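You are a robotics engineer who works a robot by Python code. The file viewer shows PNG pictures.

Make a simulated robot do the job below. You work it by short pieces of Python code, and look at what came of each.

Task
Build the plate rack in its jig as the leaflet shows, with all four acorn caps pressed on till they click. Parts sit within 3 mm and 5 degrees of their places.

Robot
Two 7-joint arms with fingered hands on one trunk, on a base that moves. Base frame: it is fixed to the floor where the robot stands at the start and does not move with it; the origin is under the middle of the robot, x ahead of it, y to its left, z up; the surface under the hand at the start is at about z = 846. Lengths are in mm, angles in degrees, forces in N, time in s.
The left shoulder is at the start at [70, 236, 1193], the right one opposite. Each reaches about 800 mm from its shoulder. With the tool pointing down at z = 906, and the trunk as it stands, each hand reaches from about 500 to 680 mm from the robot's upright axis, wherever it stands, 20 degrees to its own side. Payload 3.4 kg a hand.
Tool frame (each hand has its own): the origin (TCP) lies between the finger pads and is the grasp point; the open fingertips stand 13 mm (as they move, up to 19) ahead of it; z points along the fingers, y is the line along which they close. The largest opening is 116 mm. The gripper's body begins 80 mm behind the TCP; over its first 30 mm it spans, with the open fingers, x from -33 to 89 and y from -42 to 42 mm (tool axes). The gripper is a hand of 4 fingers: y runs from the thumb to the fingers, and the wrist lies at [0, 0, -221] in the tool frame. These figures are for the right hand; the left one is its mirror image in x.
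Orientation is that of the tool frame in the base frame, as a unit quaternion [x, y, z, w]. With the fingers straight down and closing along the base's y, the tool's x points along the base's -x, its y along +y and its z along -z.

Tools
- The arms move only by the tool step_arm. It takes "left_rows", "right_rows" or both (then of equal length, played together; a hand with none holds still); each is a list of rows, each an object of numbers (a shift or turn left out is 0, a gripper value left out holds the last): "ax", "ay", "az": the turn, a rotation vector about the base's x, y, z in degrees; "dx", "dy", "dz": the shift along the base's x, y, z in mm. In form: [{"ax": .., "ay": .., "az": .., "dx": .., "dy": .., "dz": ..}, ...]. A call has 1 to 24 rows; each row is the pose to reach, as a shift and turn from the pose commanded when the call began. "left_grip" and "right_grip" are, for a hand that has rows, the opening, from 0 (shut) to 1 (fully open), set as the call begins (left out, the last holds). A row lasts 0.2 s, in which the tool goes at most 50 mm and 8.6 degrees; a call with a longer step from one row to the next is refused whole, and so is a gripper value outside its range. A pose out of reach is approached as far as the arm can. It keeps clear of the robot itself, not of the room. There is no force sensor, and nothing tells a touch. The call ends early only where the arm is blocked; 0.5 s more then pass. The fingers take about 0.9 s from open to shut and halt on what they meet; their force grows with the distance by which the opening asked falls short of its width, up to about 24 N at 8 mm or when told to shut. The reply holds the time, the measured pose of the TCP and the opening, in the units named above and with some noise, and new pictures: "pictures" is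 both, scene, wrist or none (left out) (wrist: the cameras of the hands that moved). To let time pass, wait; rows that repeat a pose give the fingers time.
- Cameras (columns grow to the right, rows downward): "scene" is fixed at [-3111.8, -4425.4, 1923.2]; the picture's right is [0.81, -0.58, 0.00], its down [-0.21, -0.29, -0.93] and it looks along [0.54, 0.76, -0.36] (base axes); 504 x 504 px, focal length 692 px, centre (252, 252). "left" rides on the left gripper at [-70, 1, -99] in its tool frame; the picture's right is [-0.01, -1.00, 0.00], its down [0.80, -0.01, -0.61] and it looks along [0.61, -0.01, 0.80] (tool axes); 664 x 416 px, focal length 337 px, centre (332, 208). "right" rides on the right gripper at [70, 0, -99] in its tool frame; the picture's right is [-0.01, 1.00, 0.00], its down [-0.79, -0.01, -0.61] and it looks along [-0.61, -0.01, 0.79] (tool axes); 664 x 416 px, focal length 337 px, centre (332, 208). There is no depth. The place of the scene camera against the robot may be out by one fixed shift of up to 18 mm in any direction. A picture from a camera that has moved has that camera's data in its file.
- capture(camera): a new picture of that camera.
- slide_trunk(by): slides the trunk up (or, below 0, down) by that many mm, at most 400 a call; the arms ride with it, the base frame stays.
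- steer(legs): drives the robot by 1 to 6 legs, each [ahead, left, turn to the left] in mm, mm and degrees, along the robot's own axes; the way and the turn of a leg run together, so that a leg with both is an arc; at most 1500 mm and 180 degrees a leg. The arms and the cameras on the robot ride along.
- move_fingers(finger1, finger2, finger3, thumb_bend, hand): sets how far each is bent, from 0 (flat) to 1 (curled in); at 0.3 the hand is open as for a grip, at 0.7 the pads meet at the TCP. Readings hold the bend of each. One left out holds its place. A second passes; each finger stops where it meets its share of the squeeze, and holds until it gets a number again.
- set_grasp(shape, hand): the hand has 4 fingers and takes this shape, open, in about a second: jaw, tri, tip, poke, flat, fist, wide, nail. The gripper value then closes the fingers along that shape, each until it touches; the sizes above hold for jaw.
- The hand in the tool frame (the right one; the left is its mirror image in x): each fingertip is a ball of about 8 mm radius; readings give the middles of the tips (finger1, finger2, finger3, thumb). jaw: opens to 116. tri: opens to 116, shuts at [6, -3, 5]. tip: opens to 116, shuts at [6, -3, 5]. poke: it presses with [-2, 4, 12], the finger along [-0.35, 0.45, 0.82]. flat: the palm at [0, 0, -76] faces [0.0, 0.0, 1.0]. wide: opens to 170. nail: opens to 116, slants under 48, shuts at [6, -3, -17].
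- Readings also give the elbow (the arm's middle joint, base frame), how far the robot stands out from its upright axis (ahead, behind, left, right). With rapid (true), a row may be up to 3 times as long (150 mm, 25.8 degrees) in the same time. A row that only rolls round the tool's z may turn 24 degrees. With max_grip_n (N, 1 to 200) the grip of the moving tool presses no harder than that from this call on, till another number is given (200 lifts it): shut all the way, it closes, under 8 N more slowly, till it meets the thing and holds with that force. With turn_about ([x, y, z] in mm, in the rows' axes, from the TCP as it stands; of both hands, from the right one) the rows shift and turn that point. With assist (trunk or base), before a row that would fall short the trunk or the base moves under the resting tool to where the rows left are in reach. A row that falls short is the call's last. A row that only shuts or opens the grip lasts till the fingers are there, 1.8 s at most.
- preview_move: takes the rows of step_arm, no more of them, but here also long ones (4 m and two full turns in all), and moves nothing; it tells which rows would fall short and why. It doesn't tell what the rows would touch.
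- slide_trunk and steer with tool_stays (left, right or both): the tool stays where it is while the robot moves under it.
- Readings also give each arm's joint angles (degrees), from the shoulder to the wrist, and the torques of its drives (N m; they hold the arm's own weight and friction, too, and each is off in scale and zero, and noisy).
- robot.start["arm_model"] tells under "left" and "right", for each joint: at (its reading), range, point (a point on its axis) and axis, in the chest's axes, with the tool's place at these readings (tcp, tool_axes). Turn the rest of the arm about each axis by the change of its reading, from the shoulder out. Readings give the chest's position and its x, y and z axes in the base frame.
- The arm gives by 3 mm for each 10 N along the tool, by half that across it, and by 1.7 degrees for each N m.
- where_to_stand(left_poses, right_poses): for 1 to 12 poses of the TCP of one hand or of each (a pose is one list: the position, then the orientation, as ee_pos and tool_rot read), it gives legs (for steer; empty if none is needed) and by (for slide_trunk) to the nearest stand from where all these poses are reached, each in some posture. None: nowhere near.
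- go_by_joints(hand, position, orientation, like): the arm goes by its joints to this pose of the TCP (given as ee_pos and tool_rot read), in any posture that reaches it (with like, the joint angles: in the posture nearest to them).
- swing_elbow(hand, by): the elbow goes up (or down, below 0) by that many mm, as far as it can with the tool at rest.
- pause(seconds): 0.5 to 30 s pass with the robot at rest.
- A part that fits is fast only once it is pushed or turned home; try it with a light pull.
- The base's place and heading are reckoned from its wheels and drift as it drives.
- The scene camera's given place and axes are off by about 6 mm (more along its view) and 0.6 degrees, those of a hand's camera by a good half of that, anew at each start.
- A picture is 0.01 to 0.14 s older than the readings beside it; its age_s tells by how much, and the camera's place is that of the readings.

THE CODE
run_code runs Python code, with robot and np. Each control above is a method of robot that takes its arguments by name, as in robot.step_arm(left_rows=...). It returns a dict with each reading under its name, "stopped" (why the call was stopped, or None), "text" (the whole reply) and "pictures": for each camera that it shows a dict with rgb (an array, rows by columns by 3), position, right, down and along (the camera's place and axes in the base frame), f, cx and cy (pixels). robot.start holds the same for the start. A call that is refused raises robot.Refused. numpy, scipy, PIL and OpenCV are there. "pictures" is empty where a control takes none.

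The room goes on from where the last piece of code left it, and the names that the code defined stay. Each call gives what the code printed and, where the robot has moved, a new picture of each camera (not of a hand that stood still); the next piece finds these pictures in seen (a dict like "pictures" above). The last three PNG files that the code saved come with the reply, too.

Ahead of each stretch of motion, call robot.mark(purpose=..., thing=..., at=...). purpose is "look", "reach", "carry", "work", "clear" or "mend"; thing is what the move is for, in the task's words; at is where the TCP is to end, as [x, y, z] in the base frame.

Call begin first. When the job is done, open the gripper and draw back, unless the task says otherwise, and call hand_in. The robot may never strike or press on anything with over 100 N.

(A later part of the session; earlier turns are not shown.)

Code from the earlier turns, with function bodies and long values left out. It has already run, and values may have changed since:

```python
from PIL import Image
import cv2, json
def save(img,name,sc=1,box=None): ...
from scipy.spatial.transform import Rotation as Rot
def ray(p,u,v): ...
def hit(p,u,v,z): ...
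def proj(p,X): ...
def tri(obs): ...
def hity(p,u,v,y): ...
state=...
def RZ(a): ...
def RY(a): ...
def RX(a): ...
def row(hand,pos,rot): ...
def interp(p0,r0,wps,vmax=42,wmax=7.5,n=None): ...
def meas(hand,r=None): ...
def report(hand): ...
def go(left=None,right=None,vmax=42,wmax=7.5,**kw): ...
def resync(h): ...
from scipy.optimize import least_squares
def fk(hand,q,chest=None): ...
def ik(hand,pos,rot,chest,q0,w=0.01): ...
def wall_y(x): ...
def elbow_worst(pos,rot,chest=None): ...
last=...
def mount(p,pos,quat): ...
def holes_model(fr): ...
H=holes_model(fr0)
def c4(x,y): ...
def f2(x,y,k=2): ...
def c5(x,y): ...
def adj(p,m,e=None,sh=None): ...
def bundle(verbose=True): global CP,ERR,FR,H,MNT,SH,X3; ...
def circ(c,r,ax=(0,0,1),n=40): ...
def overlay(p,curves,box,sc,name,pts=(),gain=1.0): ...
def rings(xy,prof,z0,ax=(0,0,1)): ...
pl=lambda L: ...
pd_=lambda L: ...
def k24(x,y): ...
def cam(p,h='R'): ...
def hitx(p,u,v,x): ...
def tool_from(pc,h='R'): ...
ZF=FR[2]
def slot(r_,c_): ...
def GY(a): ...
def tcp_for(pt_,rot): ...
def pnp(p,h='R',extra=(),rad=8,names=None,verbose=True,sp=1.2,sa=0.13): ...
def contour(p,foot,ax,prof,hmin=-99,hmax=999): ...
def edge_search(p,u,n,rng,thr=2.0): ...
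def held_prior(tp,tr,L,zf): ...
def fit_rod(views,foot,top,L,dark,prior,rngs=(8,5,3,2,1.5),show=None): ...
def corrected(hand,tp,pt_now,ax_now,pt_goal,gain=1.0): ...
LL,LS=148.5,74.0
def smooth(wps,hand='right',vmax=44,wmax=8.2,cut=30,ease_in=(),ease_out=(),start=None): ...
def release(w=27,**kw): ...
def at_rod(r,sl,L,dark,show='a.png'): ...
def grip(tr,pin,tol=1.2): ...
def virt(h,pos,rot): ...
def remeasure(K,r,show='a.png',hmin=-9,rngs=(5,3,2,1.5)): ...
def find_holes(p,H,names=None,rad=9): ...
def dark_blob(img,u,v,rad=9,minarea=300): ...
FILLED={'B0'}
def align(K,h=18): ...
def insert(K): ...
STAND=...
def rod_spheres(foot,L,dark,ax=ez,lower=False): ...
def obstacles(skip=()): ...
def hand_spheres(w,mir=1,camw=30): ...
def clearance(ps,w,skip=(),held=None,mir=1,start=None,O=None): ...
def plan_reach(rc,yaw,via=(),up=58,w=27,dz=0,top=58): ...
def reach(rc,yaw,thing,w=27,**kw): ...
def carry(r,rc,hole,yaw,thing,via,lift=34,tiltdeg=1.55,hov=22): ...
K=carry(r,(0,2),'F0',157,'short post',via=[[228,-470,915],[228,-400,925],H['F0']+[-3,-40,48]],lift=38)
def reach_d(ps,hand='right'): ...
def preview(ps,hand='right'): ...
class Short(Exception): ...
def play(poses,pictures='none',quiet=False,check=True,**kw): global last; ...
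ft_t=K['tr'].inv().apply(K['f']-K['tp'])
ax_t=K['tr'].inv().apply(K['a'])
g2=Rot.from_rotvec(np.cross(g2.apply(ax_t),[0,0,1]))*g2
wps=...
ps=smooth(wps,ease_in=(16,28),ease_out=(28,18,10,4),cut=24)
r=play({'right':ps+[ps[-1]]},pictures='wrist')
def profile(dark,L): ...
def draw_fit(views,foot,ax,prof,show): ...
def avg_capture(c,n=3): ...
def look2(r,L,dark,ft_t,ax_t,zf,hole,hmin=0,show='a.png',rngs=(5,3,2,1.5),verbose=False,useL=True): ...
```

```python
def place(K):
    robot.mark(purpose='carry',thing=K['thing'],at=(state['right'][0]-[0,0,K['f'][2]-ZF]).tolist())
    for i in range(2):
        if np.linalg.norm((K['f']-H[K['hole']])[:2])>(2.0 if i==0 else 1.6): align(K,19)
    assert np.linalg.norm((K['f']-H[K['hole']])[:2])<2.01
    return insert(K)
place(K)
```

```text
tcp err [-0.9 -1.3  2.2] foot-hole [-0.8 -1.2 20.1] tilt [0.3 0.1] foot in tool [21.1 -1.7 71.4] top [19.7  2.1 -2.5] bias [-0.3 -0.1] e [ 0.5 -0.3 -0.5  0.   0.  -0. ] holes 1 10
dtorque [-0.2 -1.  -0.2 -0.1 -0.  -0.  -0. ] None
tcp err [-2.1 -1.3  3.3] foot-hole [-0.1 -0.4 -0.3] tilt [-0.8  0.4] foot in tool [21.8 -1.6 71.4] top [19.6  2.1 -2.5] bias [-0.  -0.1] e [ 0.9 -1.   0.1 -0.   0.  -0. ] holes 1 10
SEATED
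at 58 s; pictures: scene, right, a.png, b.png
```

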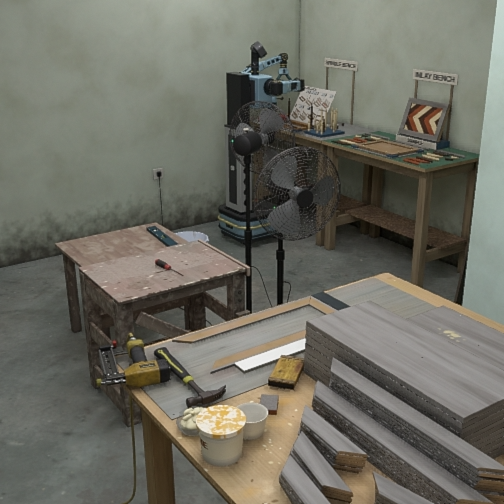

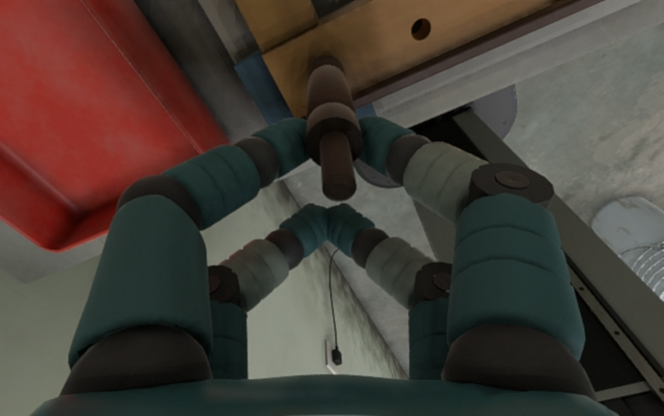

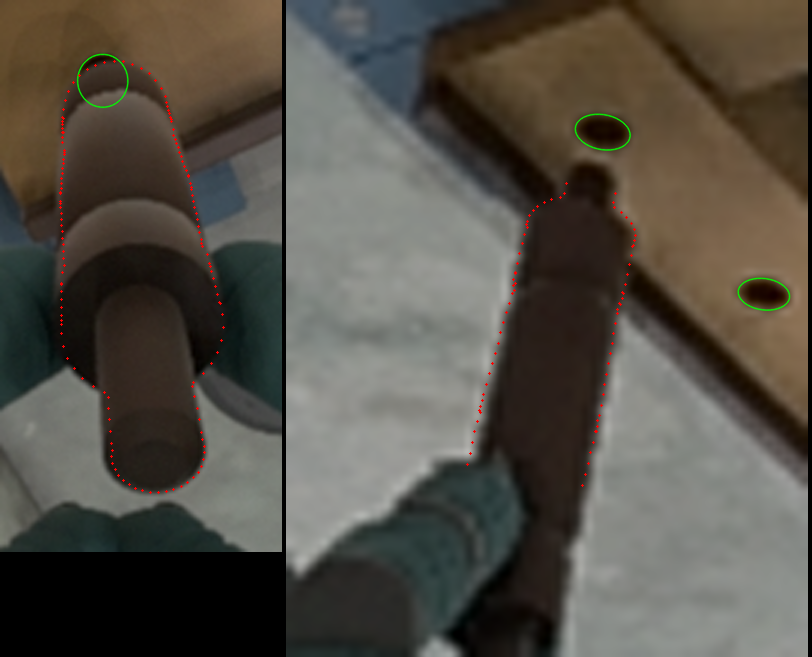

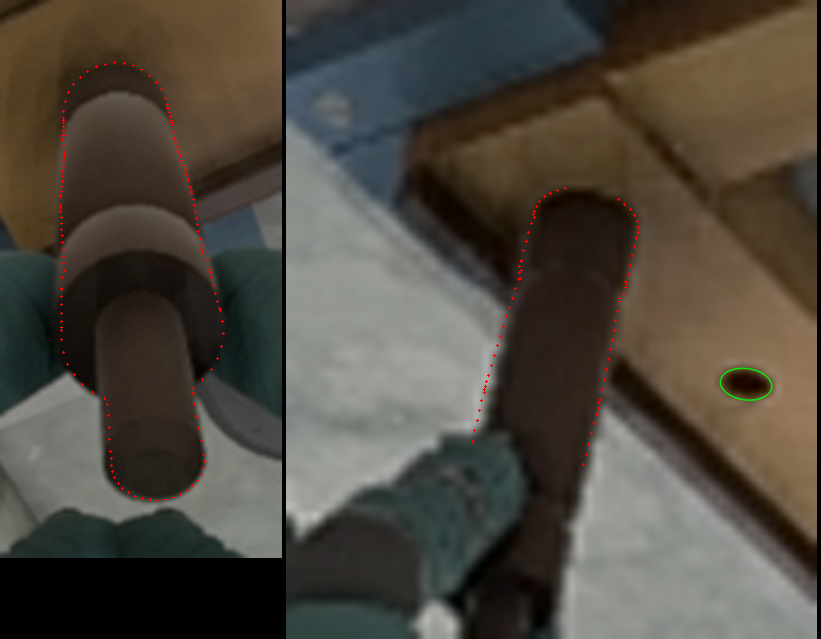

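```python
ps,c=plan_reach((1,1),180,via=[[262,-300,1005],[272,-520,1005]],dz=2,top=45);print(reach_d(ps))
if c[0]>1.0: tp,tr,pin=reach((1,1),180,'short post',via=[[262,-300,1005],[272,-520,1005]],dz=2,top=45)
```

```text
rows 20 clearance (1.0, 'F0', [238.0, -15.0, 939.0]) (6.8, 'F0', [238.0, -16.0, 969.0]) (3.4, (1, 2), [302.0, -536.0, 932.0])
(277, 454)
at 58 s; pictures: none, as the robot has not moved
```

```python
def reach(rc,yaw,thing,w=27,**kw):
    ps,c=plan_reach(rc,yaw,w=w,**kw);assert c[0]>0.3 and preview(ps)
    robot.mark(purpose='clear',thing=K['thing'],at=ps[2][0].tolist());release(w)
    robot.mark(purpose='reach',thing=thing,at=ps[-1][0].tolist())
    r=play({'right':ps+[ps[-1]]},pictures='wrist',quiet=True)
    return at_rod(r,slot(*rc),*STAND[rc])
tp,tr,pin=reach((1,1),180,'short post',via=[[262,-300,1005],[272,-520,1005]],dz=2,top=45)
```

```text
rows 20 clearance (1.0, 'F0', [238.0, -15.0, 939.0]) (6.8, 'F0', [238.0, -16.0, 969.0]) (3.4, (1, 2), [302.0, -536.0, 932.0])
tcp err [-1.3  1.4  3.4] foot-slot [-0.4  0.5  0.1] tilt [-0.3  0.2] pinch in tool [19.5  0.6 10.3] ([0.29], np.float64(0.75)) 0
at 64 s; pictures: scene, right, a.png
```

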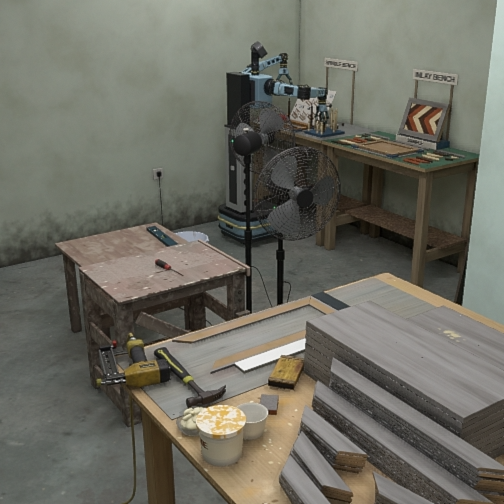

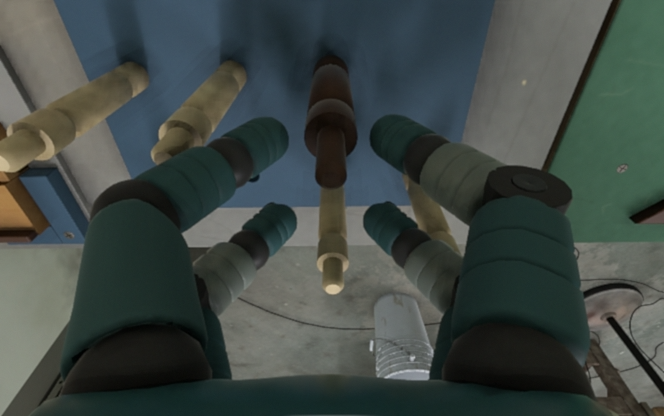

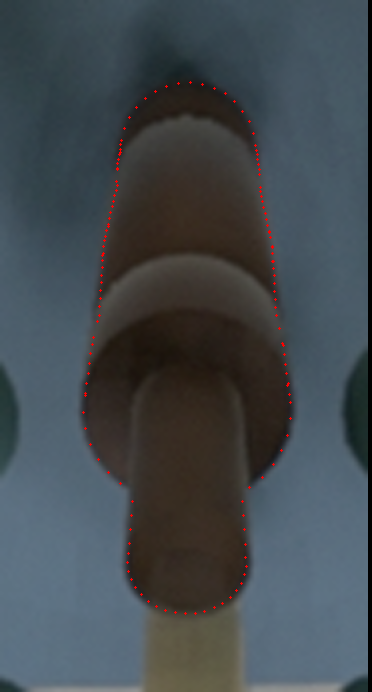

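```python
print(meas('right')[0]-state['right'][0],last['right_joint torques'])
state['right']=(state['right'][0]+[-0.9,0,2.0],state['right'][1])
r=grip(tr,pin-[0,0,1.5],tol=1.5)
K=carry(r,(1,1),'F6',160,'short post',via=[[305,-530,985],[280,-440,985],H['F6']+[12,-35,75]],lift=100,tiltdeg=3.0)
```

```text
[-0.4  1.1  3.6] [7.79, 1.97, 7.12, 1.26, 0.01, 0.09, 0.09]
tips [[19.1, 13.6, 4.7], [-19.1, 5.8, 4.3], [-19.3, -5.9, 3.5], [19.1, -16.5, 3.5]]
tcp err [-1.  -0.   2.2] foot-slot [-1.1  0.1  0.1] tilt [-0.5  1.1] pinch in tool [18.3 -1.8  7.3] ([0.14], np.float64(1.17)) 0
rows 17 clearance (9.9, (1, 2), [302.0, -537.0, 936.0])
tcp err [0.1 0.1 0.6] foot-hole [ 0.4 -3.1 22.9] tilt [0.1 2. ] foot in tool [20.4 -2.7 73.9] top [19.  -1.  -0.1] bias [-0.1 -0.1] e [ 1.7 -0.3  0.6 -0.1  0.  -0.1] holes 4 10
at 70 s; pictures: scene, right, a.png
```

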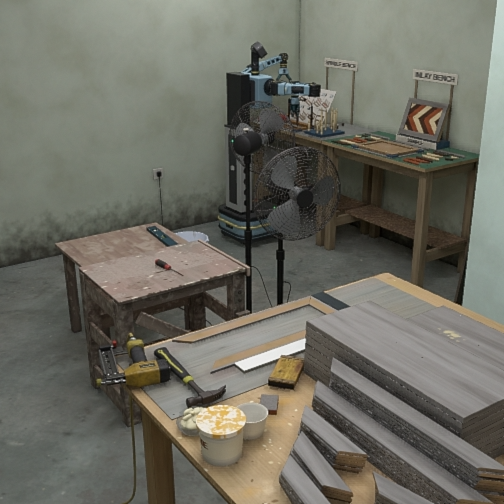

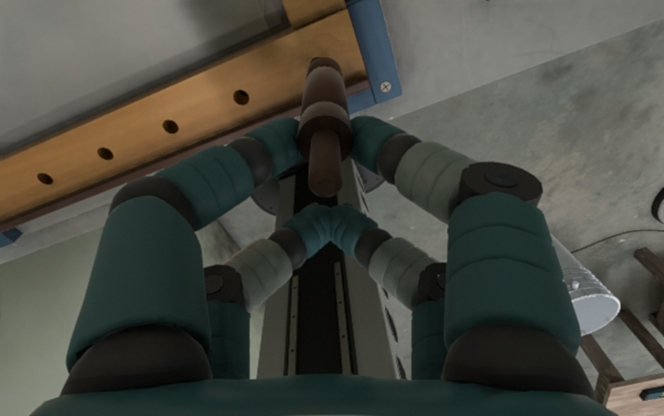

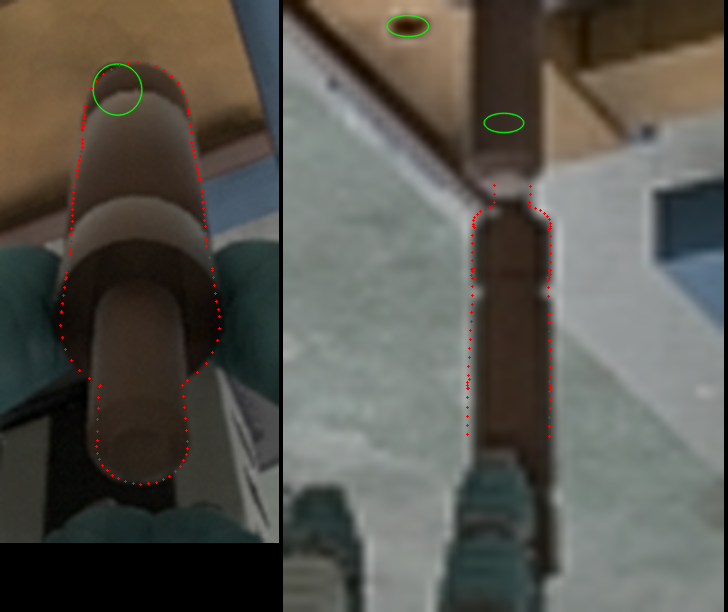

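```python
place(K)
```

```text
tcp err [-0.3 -0.5  0.7] foot-hole [-0.4 -0.7 19. ] tilt [-0. -0.] foot in tool [20.4 -2.5 73.9] top [19.1 -0.8 -0. ] bias [-0.2 -0.2] e [ 0.3  0.7  0.6 -0.   0.   0. ] holes 4 10
dtorque [-0.   0.4 -0.1  0.8  0.  -0.   0.1] None
tcp err [-1.1 -0.3  1.5] foot-hole [-0.1  0.1 -0.7] tilt [-0.4 -0. ] foot in tool [20.9 -2.5 74. ] top [19.2 -0.8  0. ] bias [0.1 0.1] e [ 0.8  0.2 -0.9 -0.1 -0.  -0.1] holes 4 10
SEATED
at 73 s; pictures: scene, right, a.png, b.png
```

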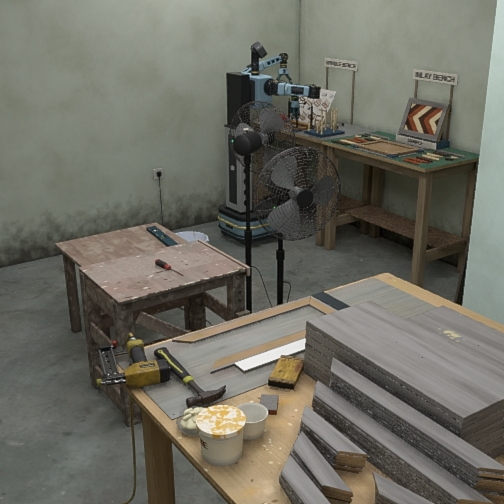

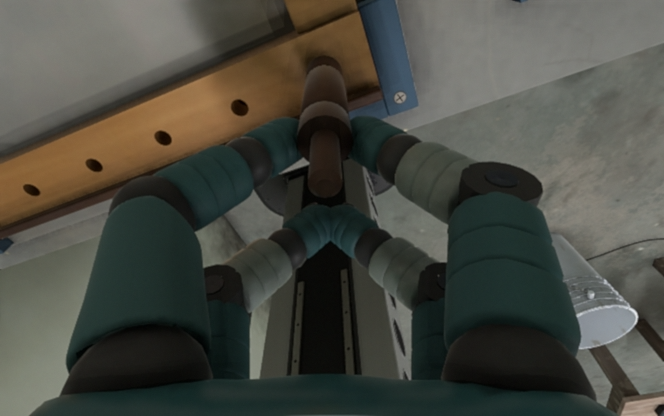

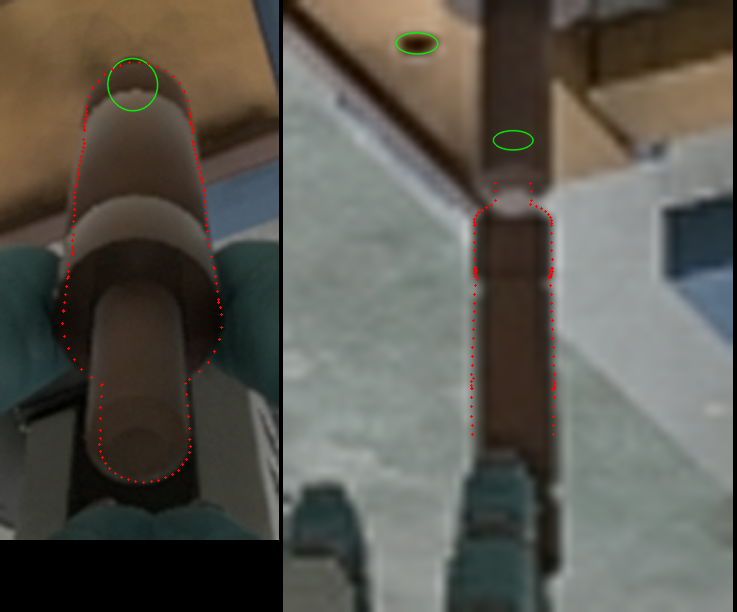

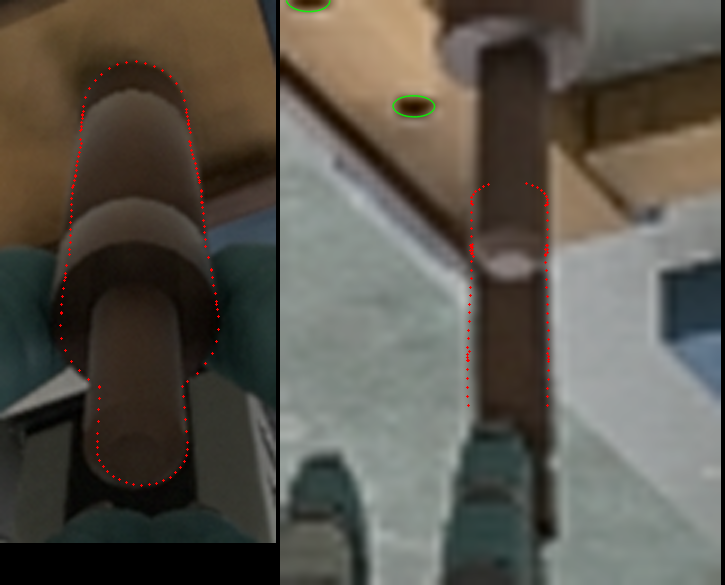

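```python
state['right']=(state['right'][0]+[-0.2,0,0.3],state['right'][1])
def reach(rc,yaw,thing,w=25,wr=27,**kw):
    ps,c=plan_reach(rc,yaw,w=w,**kw);assert c[0]>-0.5 and preview(ps)
    robot.mark(purpose='clear',thing=K['thing'],at=ps[2][0].tolist());release(wr)
    robot.mark(purpose='reach',thing=thing,at=ps[-1][0].tolist())
    r=play({'right':ps+[ps[-1]]},pictures='wrist',quiet=True)
    return at_rod(r,slot(*rc),*STAND[rc])
tp,tr,pin=reach((2,3),157,'long spindle',w=27,via=[[300,-400,1055]],top=50)
```

```text
rows 12 clearance (4.2, 'F6', [228.0, -307.0, 943.0]) (9.6, 'F6', [229.0, -308.0, 974.0]) (9.1, (2, 2), [366.0, -431.0, 1005.0])
tcp err [ 0.1 -2.1 -0.9] foot-slot [-0.5  0.8 -0. ] tilt [-0. -0.] pinch in tool [17.2 -2.3  4. ] ([0.06], np.float64(0.44)) 2
at 78 s; pictures: scene, right, a.png
```

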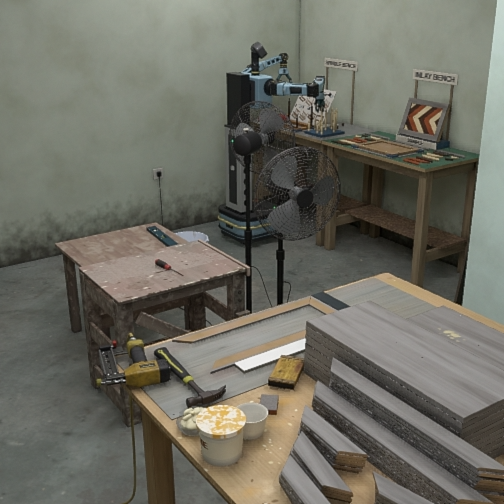

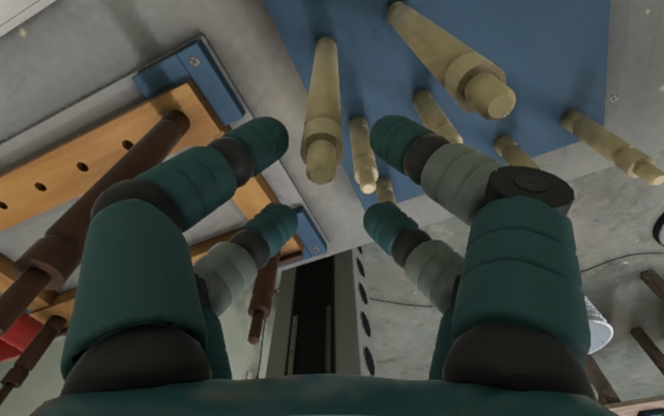

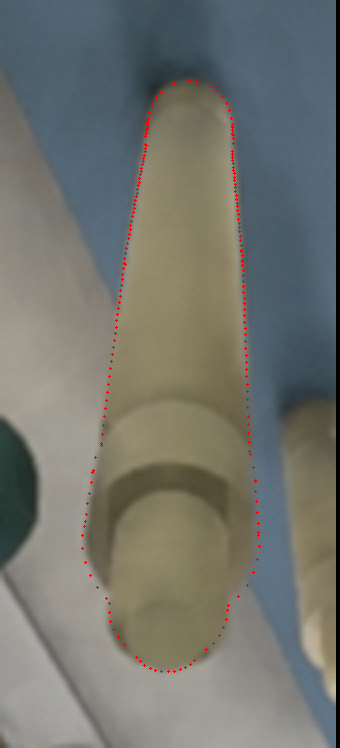

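```python
r=grip(tr,pin,tol=1.5)
K=carry(r,(2,3),'B5',157,'long spindle',via=[[348,-385,912],[348,-292,912],H['B5']+[-8,0,38]],lift=42,tiltdeg=1.5)
```

```text
tips [[18.8, 11.9, 4.4], [-19.0, 4.8, 4.3], [-18.5, -5.2, 4.3], [18.5, -10.9, 3.8]]
tcp err [ 0.7 -2.9 -0.1] foot-slot [-0.5  0.4  0. ] tilt [-0.2 -0.1] pinch in tool [17.7  0.5  5.8] ([0.37], np.float64(0.37)) 2
rows 12 clearance (15.6, 'B6', [372.0, -262.0, 1035.0])
tcp err [ 0.2 -0.8 -0.8] foot-hole [ 0.7 -1.1 21.3] tilt [ 0.1 -0.1] foot in tool [ 19.   -3.6 146.9] top [18.5  1.2 -1.6] bias [0.  0.3] e [ 0.6  0.2 -0.3 -0.   0.1  0. ] holes 4 10
at 83 s; pictures: scene, right, a.png
```

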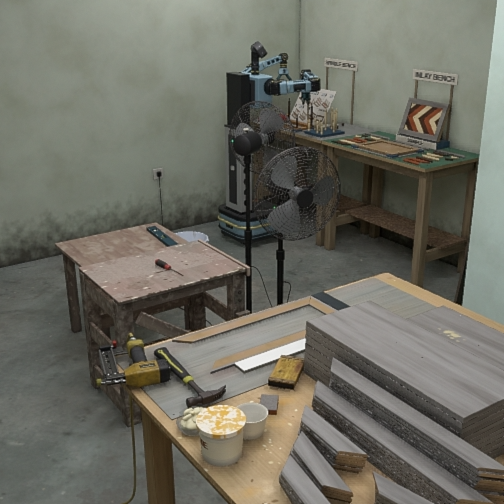

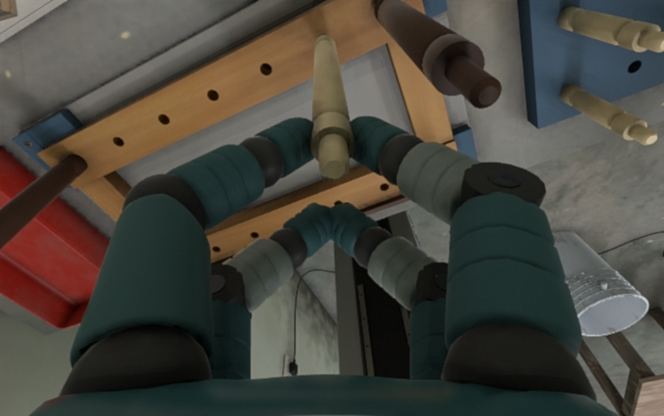

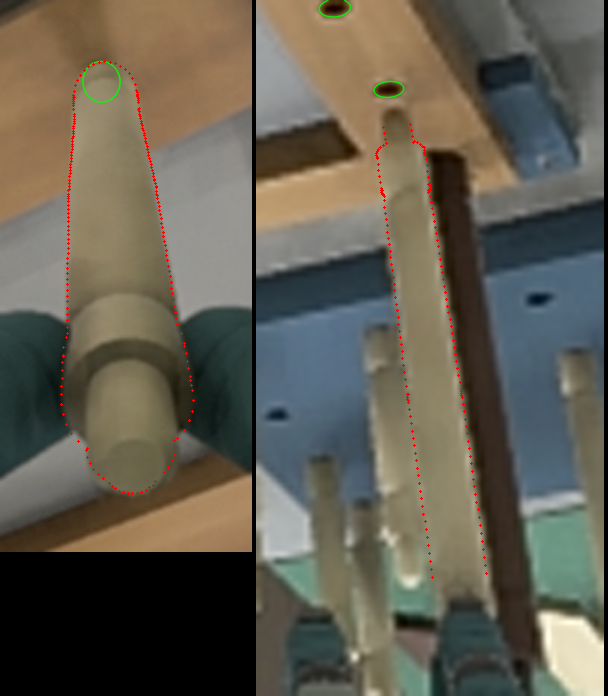

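```python
if place(K):
    tp,tr,pin=reach((2,2),157,'long spindle',w=27,top=52,up=62)
    r=grip(tr,pin,tol=1.8)
    K=carry(r,(2,2),'B4',157,'long spindle',via=[[372,-440,910],[348,-385,912],[348,-248,912],H['B4']+[-8,0,38]],lift=42,tiltdeg=1.7)
```

```text
dtorque [-1.3 -1.  -1.   0.1  0.  -0.   0. ] None
tcp err [-0.4 -0.2  0.5] foot-hole [-0.   0.  -0.3] tilt [ 0.3 -0. ] foot in tool [ 19.5  -3.3 146.9] top [20.   1.1 -1.5] bias [-0.1  0.1] e [ 0.4 -0.4  0.1 -0.   0.1  0. ] holes 5 9
SEATED
rows 12 clearance (4.7, 'B5', [371.0, -260.0, 1017.0]) (16.0, 'B5', [371.0, -261.0, 1048.0]) (39.4, (3, 2), [365.0, -481.0, 1005.0])
tcp err [-0.4  0.5 -0.1] foot-slot [-0.6  0.9 -0. ] tilt [-0.  0.] pinch in tool [18.5 -0.2  4.9] ([0.22], np.float64(0.41)) 1
tips [[19.2, 14.3, 4.2], [-19.1, 5.2, 4.1], [-19.0, -6.0, 3.5], [18.6, -9.2, 4.2]]
tcp err [-0.4  0.7  0.1] foot-slot [-0.8  0.6  0. ] tilt [-0.1 -1. ] pinch in tool [19.3  2.5  5. ] ([0.23], np.float64(0.51)) 1
rows 14 clearance (22.4, 'B6', [332.0, -309.0, 1058.0])
tcp err [ 0.4 -1.7  0.2] foot-hole [ 0.4 -1.3 22.2] tilt [ 0.3 -0.3] foot in tool [ 20.2  -2.2 146.1] top [20.1  2.9 -2.3] bias [-0.1  0.2] e [ 1.2 -0.7  0.6 -0.   0.   0. ] holes 3 9
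at 95 s; pictures: scene, right, b.png, a.png
```

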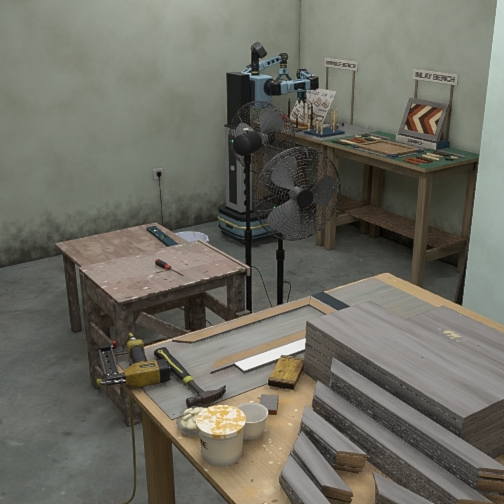

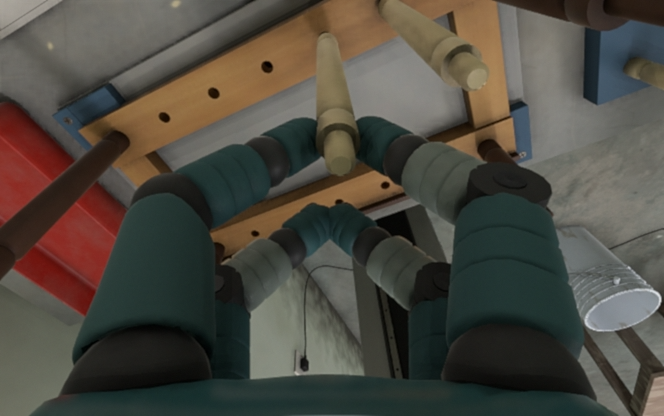

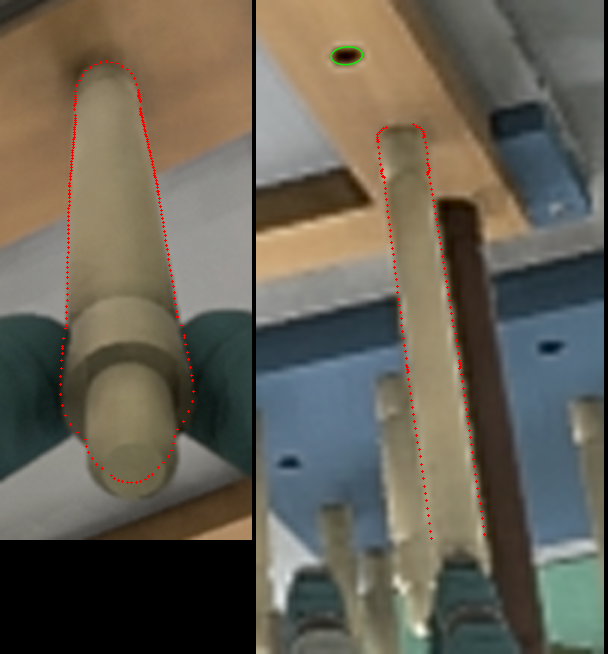

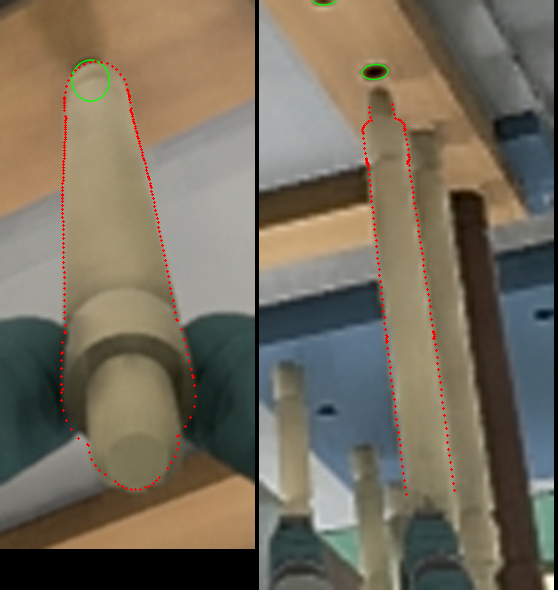

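```python
if place(K):
    tp,tr,pin=reach((3,2),157,'long spindle',w=27,top=52,up=62)
    r=grip(tr,pin,tol=1.8)
    K=carry(r,(3,2),'B3',157,'long spindle',via=[[410,-450,910],[348,-375,912],[348,-200,912],H['B3']+[-8,0,38]],lift=42,tiltdeg=1.85)
```

```text
dtorque [-1.1 -0.  -0.8  0.1 -0.  -0.1  0. ] None
tcp err [ 0.3 -1.5  2.3] foot-hole [ 0.2 -0.1  0.6] tilt [ 0.1 -0. ] foot in tool [ 19.9  -2.3 146.2] top [20.6  2.8 -2.3] bias [-0.1 -0. ] e [ 0.9 -1.  -0.6 -0.1  0.  -0.1] holes 4 8
SEATED
rows 14 clearance (2.3, 'B4', [371.0, -209.0, 1015.0]) (11.8, 'B6', [398.0, -347.0, 1065.0]) (9.1, (3, 1), [425.0, -482.0, 1005.0])
tcp err [-1.  -1.  -0.5] foot-slot [-0.5  0.4  0. ] tilt [-0.2  0. ] pinch in tool [18.3 -1.3  4.5] ([0.23], np.float64(0.37)) 2
tips [[18.8, 16.7, 3.7], [-18.6, 5.2, 4.1], [-17.8, -8.4, 3.7], [18.4, -10.2, 4.1]]
tcp err [-1.1  0.3  0.5] foot-slot [-0.6  0.2  0.1] tilt [-0.6 -1.1] pinch in tool [19.3  3.1  5.5] ([0.24], np.float64(0.58)) 2
rows 16 clearance (14.0, (3, 1), [425.0, -482.0, 1010.0])
tcp err [ 1.2 -1.2 -0.6] foot-hole [ 1.  -3.8 21.4] tilt [0.3 1.8] foot in tool [ 20.6   0.6 146.7] top [18.9  1.3 -1.8] bias [-0.1 -0.2] e [-0.5 -0.5  0.7 -0.   0.  -0. ] holes 4 8
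at 108 s; pictures: scene, right, b.png, a.png
```

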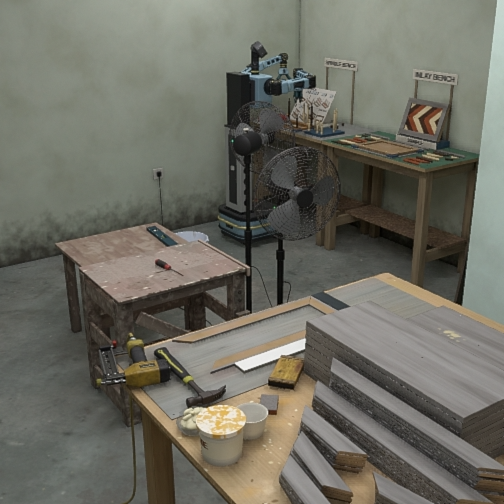

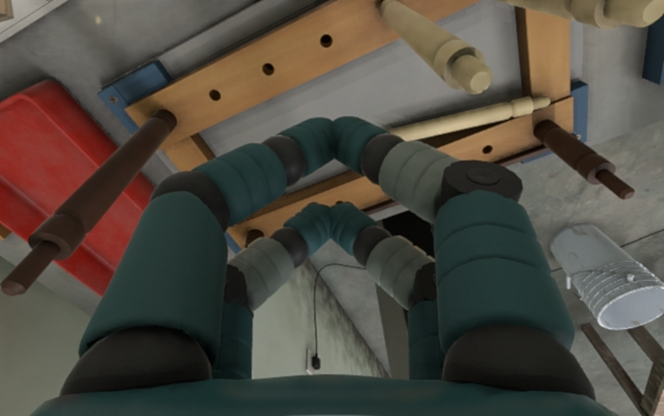

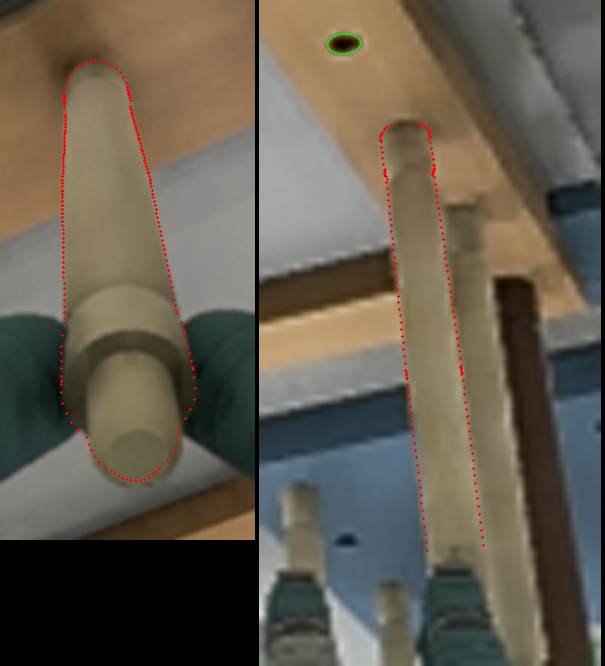

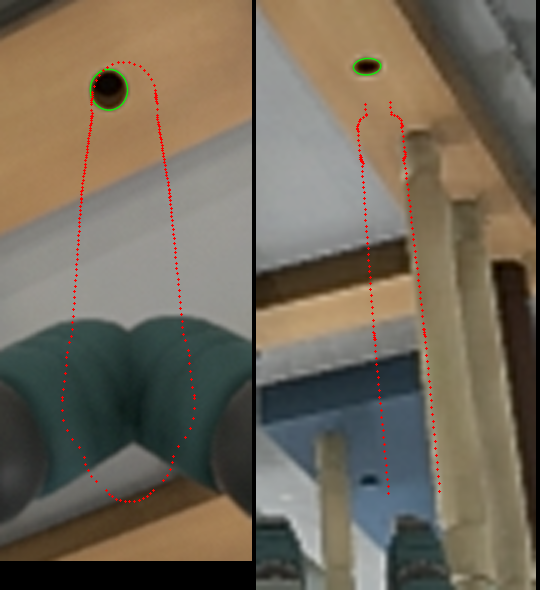

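```python
print(last['right_fingertips'])
Ra=avg_capture('right');La=avg_capture('left')
Ca=pnp(Ra);CLa=pnp(La,'L')
save(Ra['rgb'],'a.png',7,(360,60,600,180))
save(La['rgb'],'b.png',7,(220,170,440,370))
```

```text
[[20.1, 5.4, 4.1], [-18.6, 5.2, 4.1], [-18.7, -5.0, 3.8], [19.3, -2.9, 3.2]]
pnp ['B1', 'B2', 'B3', 'F5'] e [-0.39, -0.5, 0.65, -0.02, 0.03, -0.03] res [0.1, 0.0, 0.0, 0.0]
pnp ['B1', 'B2', 'B3', 'F1', 'F2', 'F3', 'F4', 'F5'] e [0.38, 0.44, 0.06, 0.01, 0.0, 0.01] res [0.1, 0.0, 0.0, 0.0, 0.0, 0.0, 0.1, 0.0]
at 108 s; pictures: a.png, b.png
```

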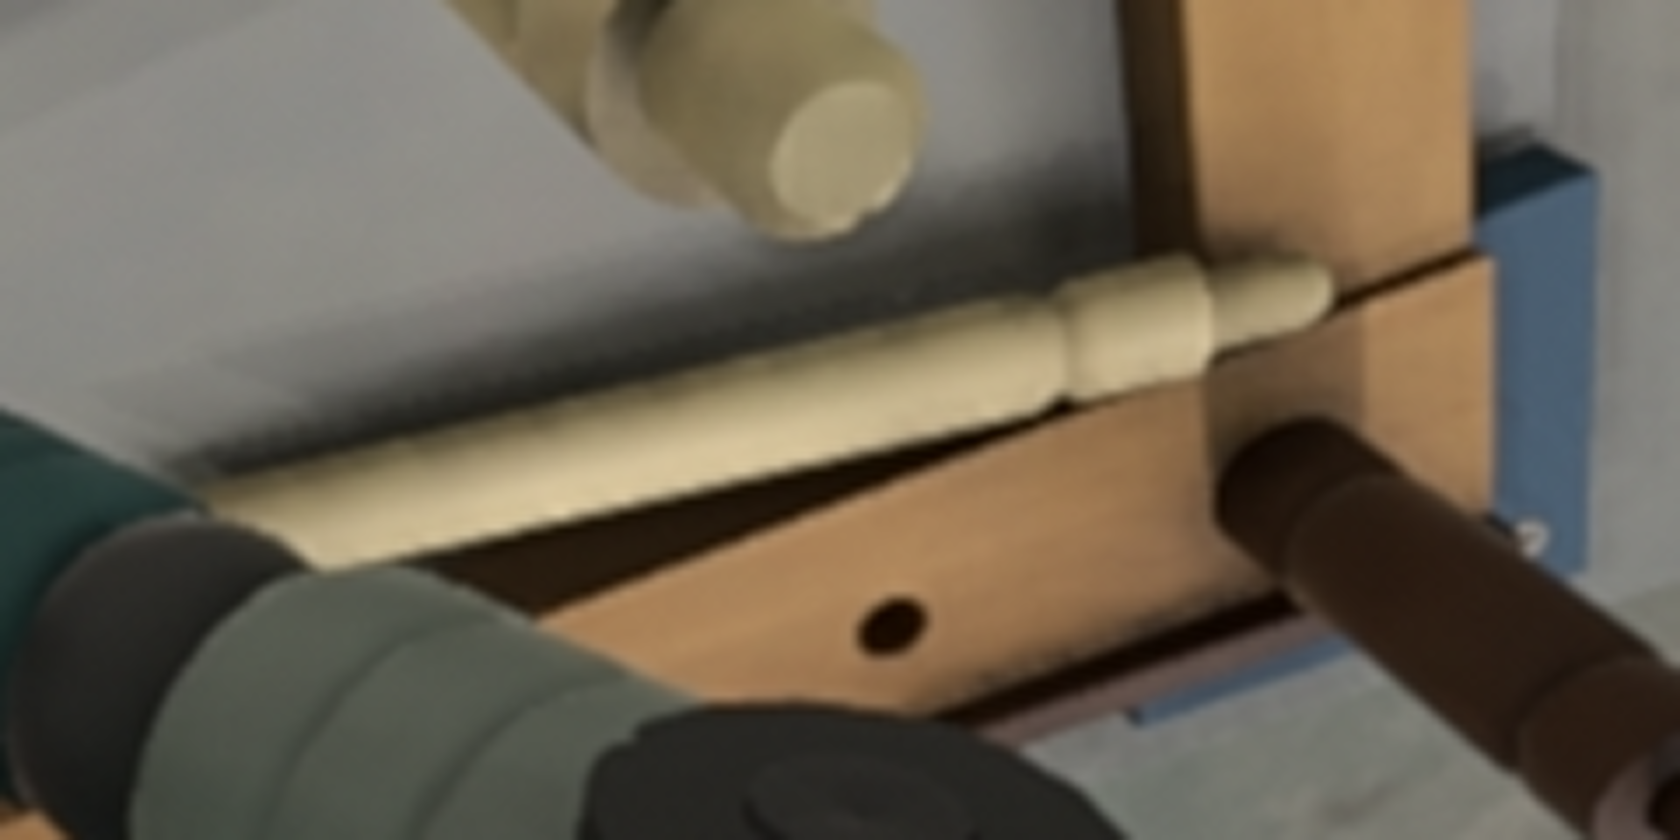

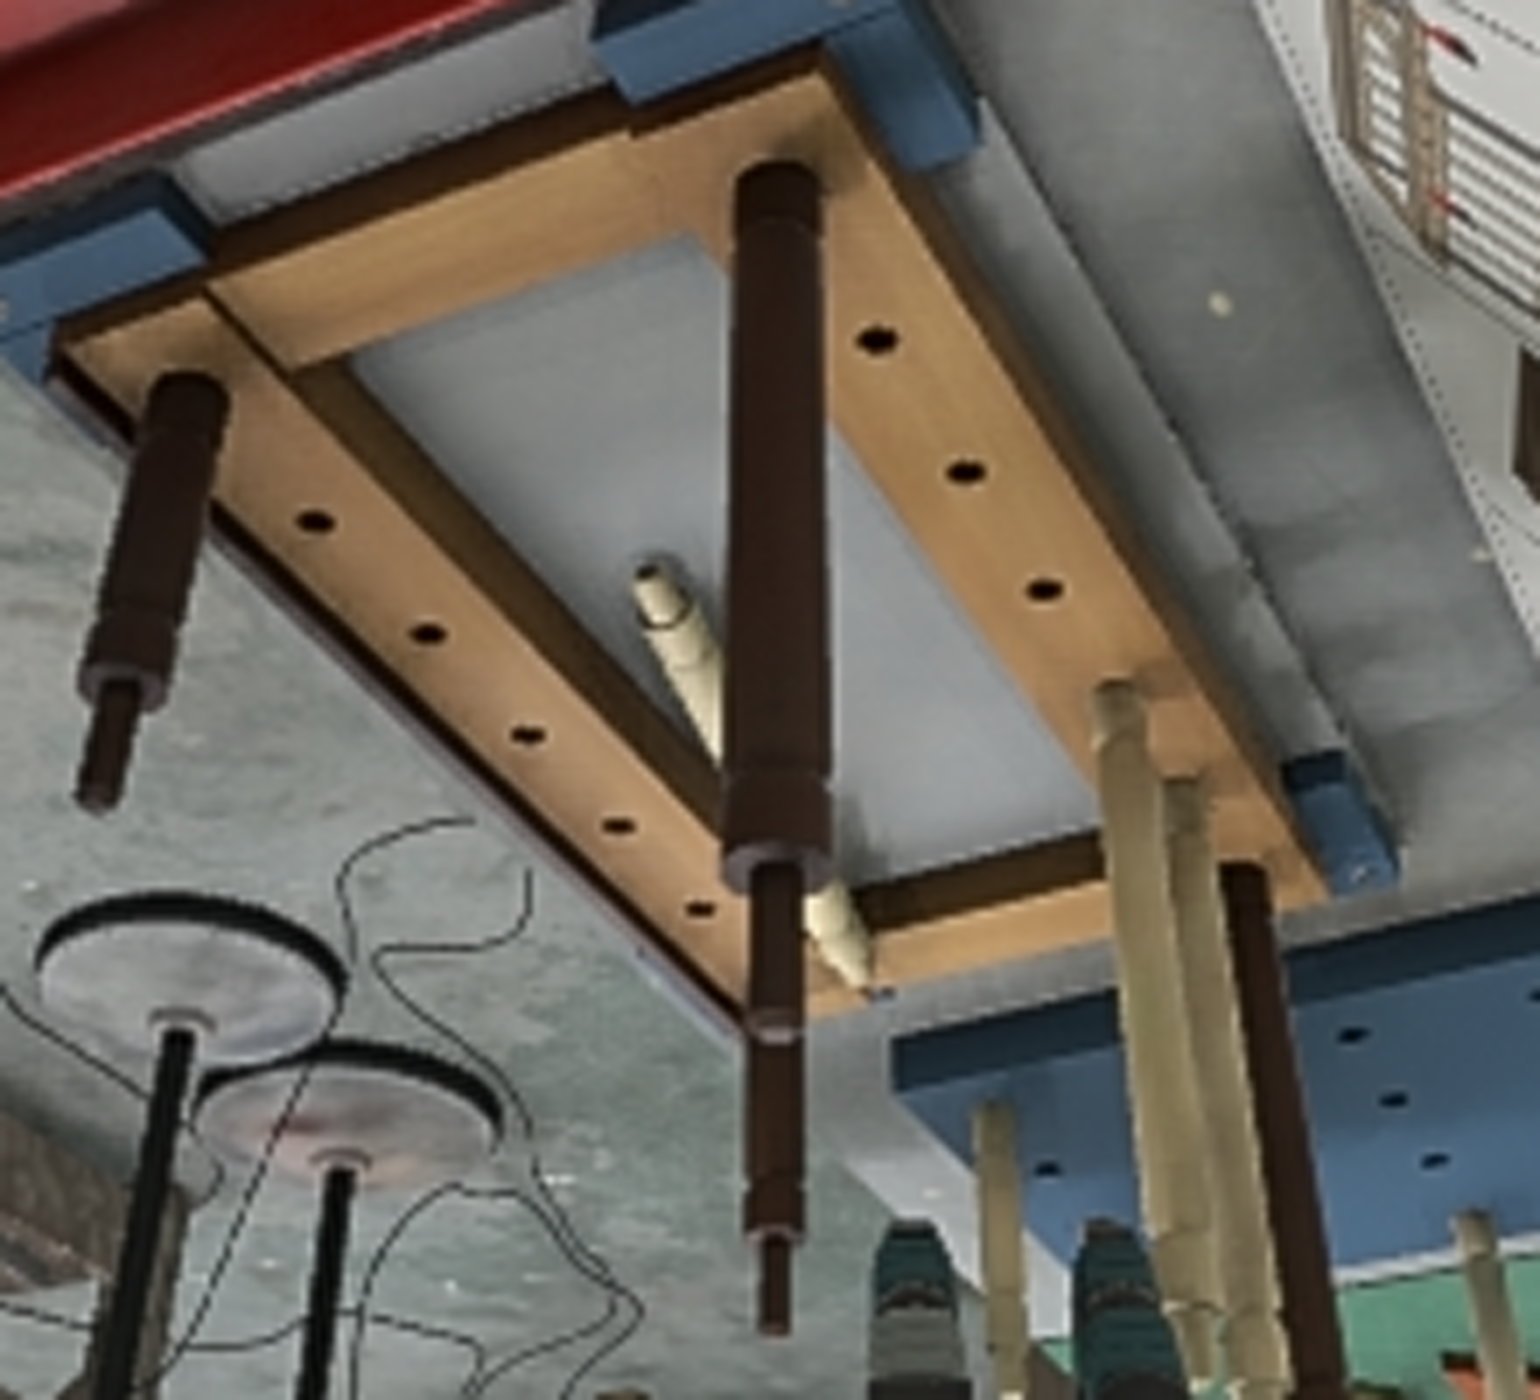

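```python
def profile(dark,L):
    if dark: return [(-16,2.5),(-14,4),(-0.01,4),(0,8.6),(12,8.6),(12.01,8.2),(L/2,8.9),(L-12.01,8.2),(L-12,8.6),(L,8.6),(L+0.01,4.1),(L+23.2,4.1),(L+24.7,2.6)]
    return [(-14.5,2.7),(-9,4.4),(-0.01,4.4),(0,7.1),(14,7.1),(14.01,6.7),(L/2,7.3),(L-14.01,6.7),(L-14,7.1),(L,7.1),(L+0.01,4.4),(L+9,4.4),(L+14.5,2.7)]
def fit_free(views,foot,ax,L,prior=None,rngs=(4,3,2,1.5,1.5),show='a.png',dark=False):
    prof=profile(dark,L);ax=ax/np.linalg.norm(ax);foot=np.array(foot,float);nv=len(views)
    for rng in rngs:
        D=[];a=np.cross(ax,[1,0.01,0.02]);a/=np.linalg.norm(a);b=np.cross(ax,a)
        for p,h0,h1,*ex_ in views:
            X,n,hh=contour(p,foot,ax,prof,h0,h1);u=proj(p,X);off,w,co,ci=edge_search(p,u,n,rng)
            w=w*~((co[:,1]>co[:,0]*1.08)&(co[:,1]>co[:,2]*0.985))*~(ci[:,1]>ci[:,0]*1.08)
            for lo_,hi_ in ex_: w=w*~((hh>lo_)&(hh<hi_))
            D.append((p,X-foot,n,u+n*off[:,None],w))
        def f(x):
            Rm=Rot.from_rotvec((a*x[3]+b*x[4])/L);out=[]
            for j,(p,X,n,e,w) in enumerate(D):
                d=(((proj(p,foot+x[:3]+Rm.apply(X))-e)*n).sum(1)+x[5+j])/(0.25*rng+0.1)
                out.append(0.5*w*np.sign(d)*np.sqrt(np.log1p(d*d)))
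            return np.concatenate(out+[prior(foot+x[:3],Rm.apply(ax)) if prior else x[:5]/5,x[5:]/0.4])
        x=least_squares(f,np.zeros(5+nv)).x
        foot=foot+x[:3];ax=Rot.from_rotvec((a*x[3]+b*x[4])/L).apply(ax)
    if show: draw_fit([v[:3] for v in views],foot,ax,prof,show)
    return foot,ax
e1,res=tri([(Ca,360+1325/7,60+282/7),(CLa,220+865/7,170+985/7)]);print(e1,res)
for z in (844,846,848): e2=hit(CLa,220+648/7,170+572/7,z);print(e2,np.linalg.norm(e2-e1))
e2=hit(CLa,220+648/7,170+572/7,846);u_=(e2-e1)/np.linalg.norm(e2-e1)
fa,aa=fit_free([(Ca,-20,110),(CLa,-20,200,(22,105))],e1+u_*14.5,u_,LL)
print(fa,fa+aa*LL,aa*100)
print('inner edge of front rail',hit(Ca,360+700/7,60+553/7,ZF),hit(Ca,360+1485/7,60+257/7,ZF))
print('floor',tri([(CLa,220+352/7,170+357/7),(CP['L2'],140+327/4,550/4)]))
```

```text
[ 273.7 -317.7  870.7] [[0.1, 0.5], [0.2, -0.1]]
[ 295.8 -149.6  844. ] 171.67553201143545
[ 297.2 -147.3  846. ] 173.76452511785567
[ 298.5 -145.1  848. ] 175.89089461778906
[ 272.4 -305.7  863.5] [ 297.5 -159.7  854. ] [17.  98.3 -6.4]
inner edge of front rail [ 269.1 -245.6  866. ] [ 266.  -337.4  866. ]
floor (array([282.5, -38.4, 858.2]), [[-2.1, 0.8], [0.9, -3.0]])
at 108 s; pictures: none, as the robot has not moved
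```

```python
def draw_box(p,foot,ax,L,box,sc,name,dark=False,extra=()):
    X,n,hh=contour(p,foot,ax,profile(dark,L));u=proj(p,X)
    im=overlay(p,list(extra),box,sc,None)
    for a in u: cv2.circle(im,tuple(np.round((a-box[:2])*sc-.5).astype(int).tolist()),1,(255,0,0),-1)
    Image.fromarray(im).save(name)
e2=hit(CLa,220+648/7,170+572/7,848);u_=(e2-e1)/np.linalg.norm(e2-e1)
draw_box(Ca,e1+u_*14,u_,LL,(330,80,570,170),6,'d.png');draw_box(CLa,e1+u_*14,u_,LL,(295,235,365,325),10,'e.png')
draw_box(Ca,fa,aa,LL,(330,80,570,170),6,'f.png')
```

```text
at 108 s; pictures: d.png, e.png, f.png
```

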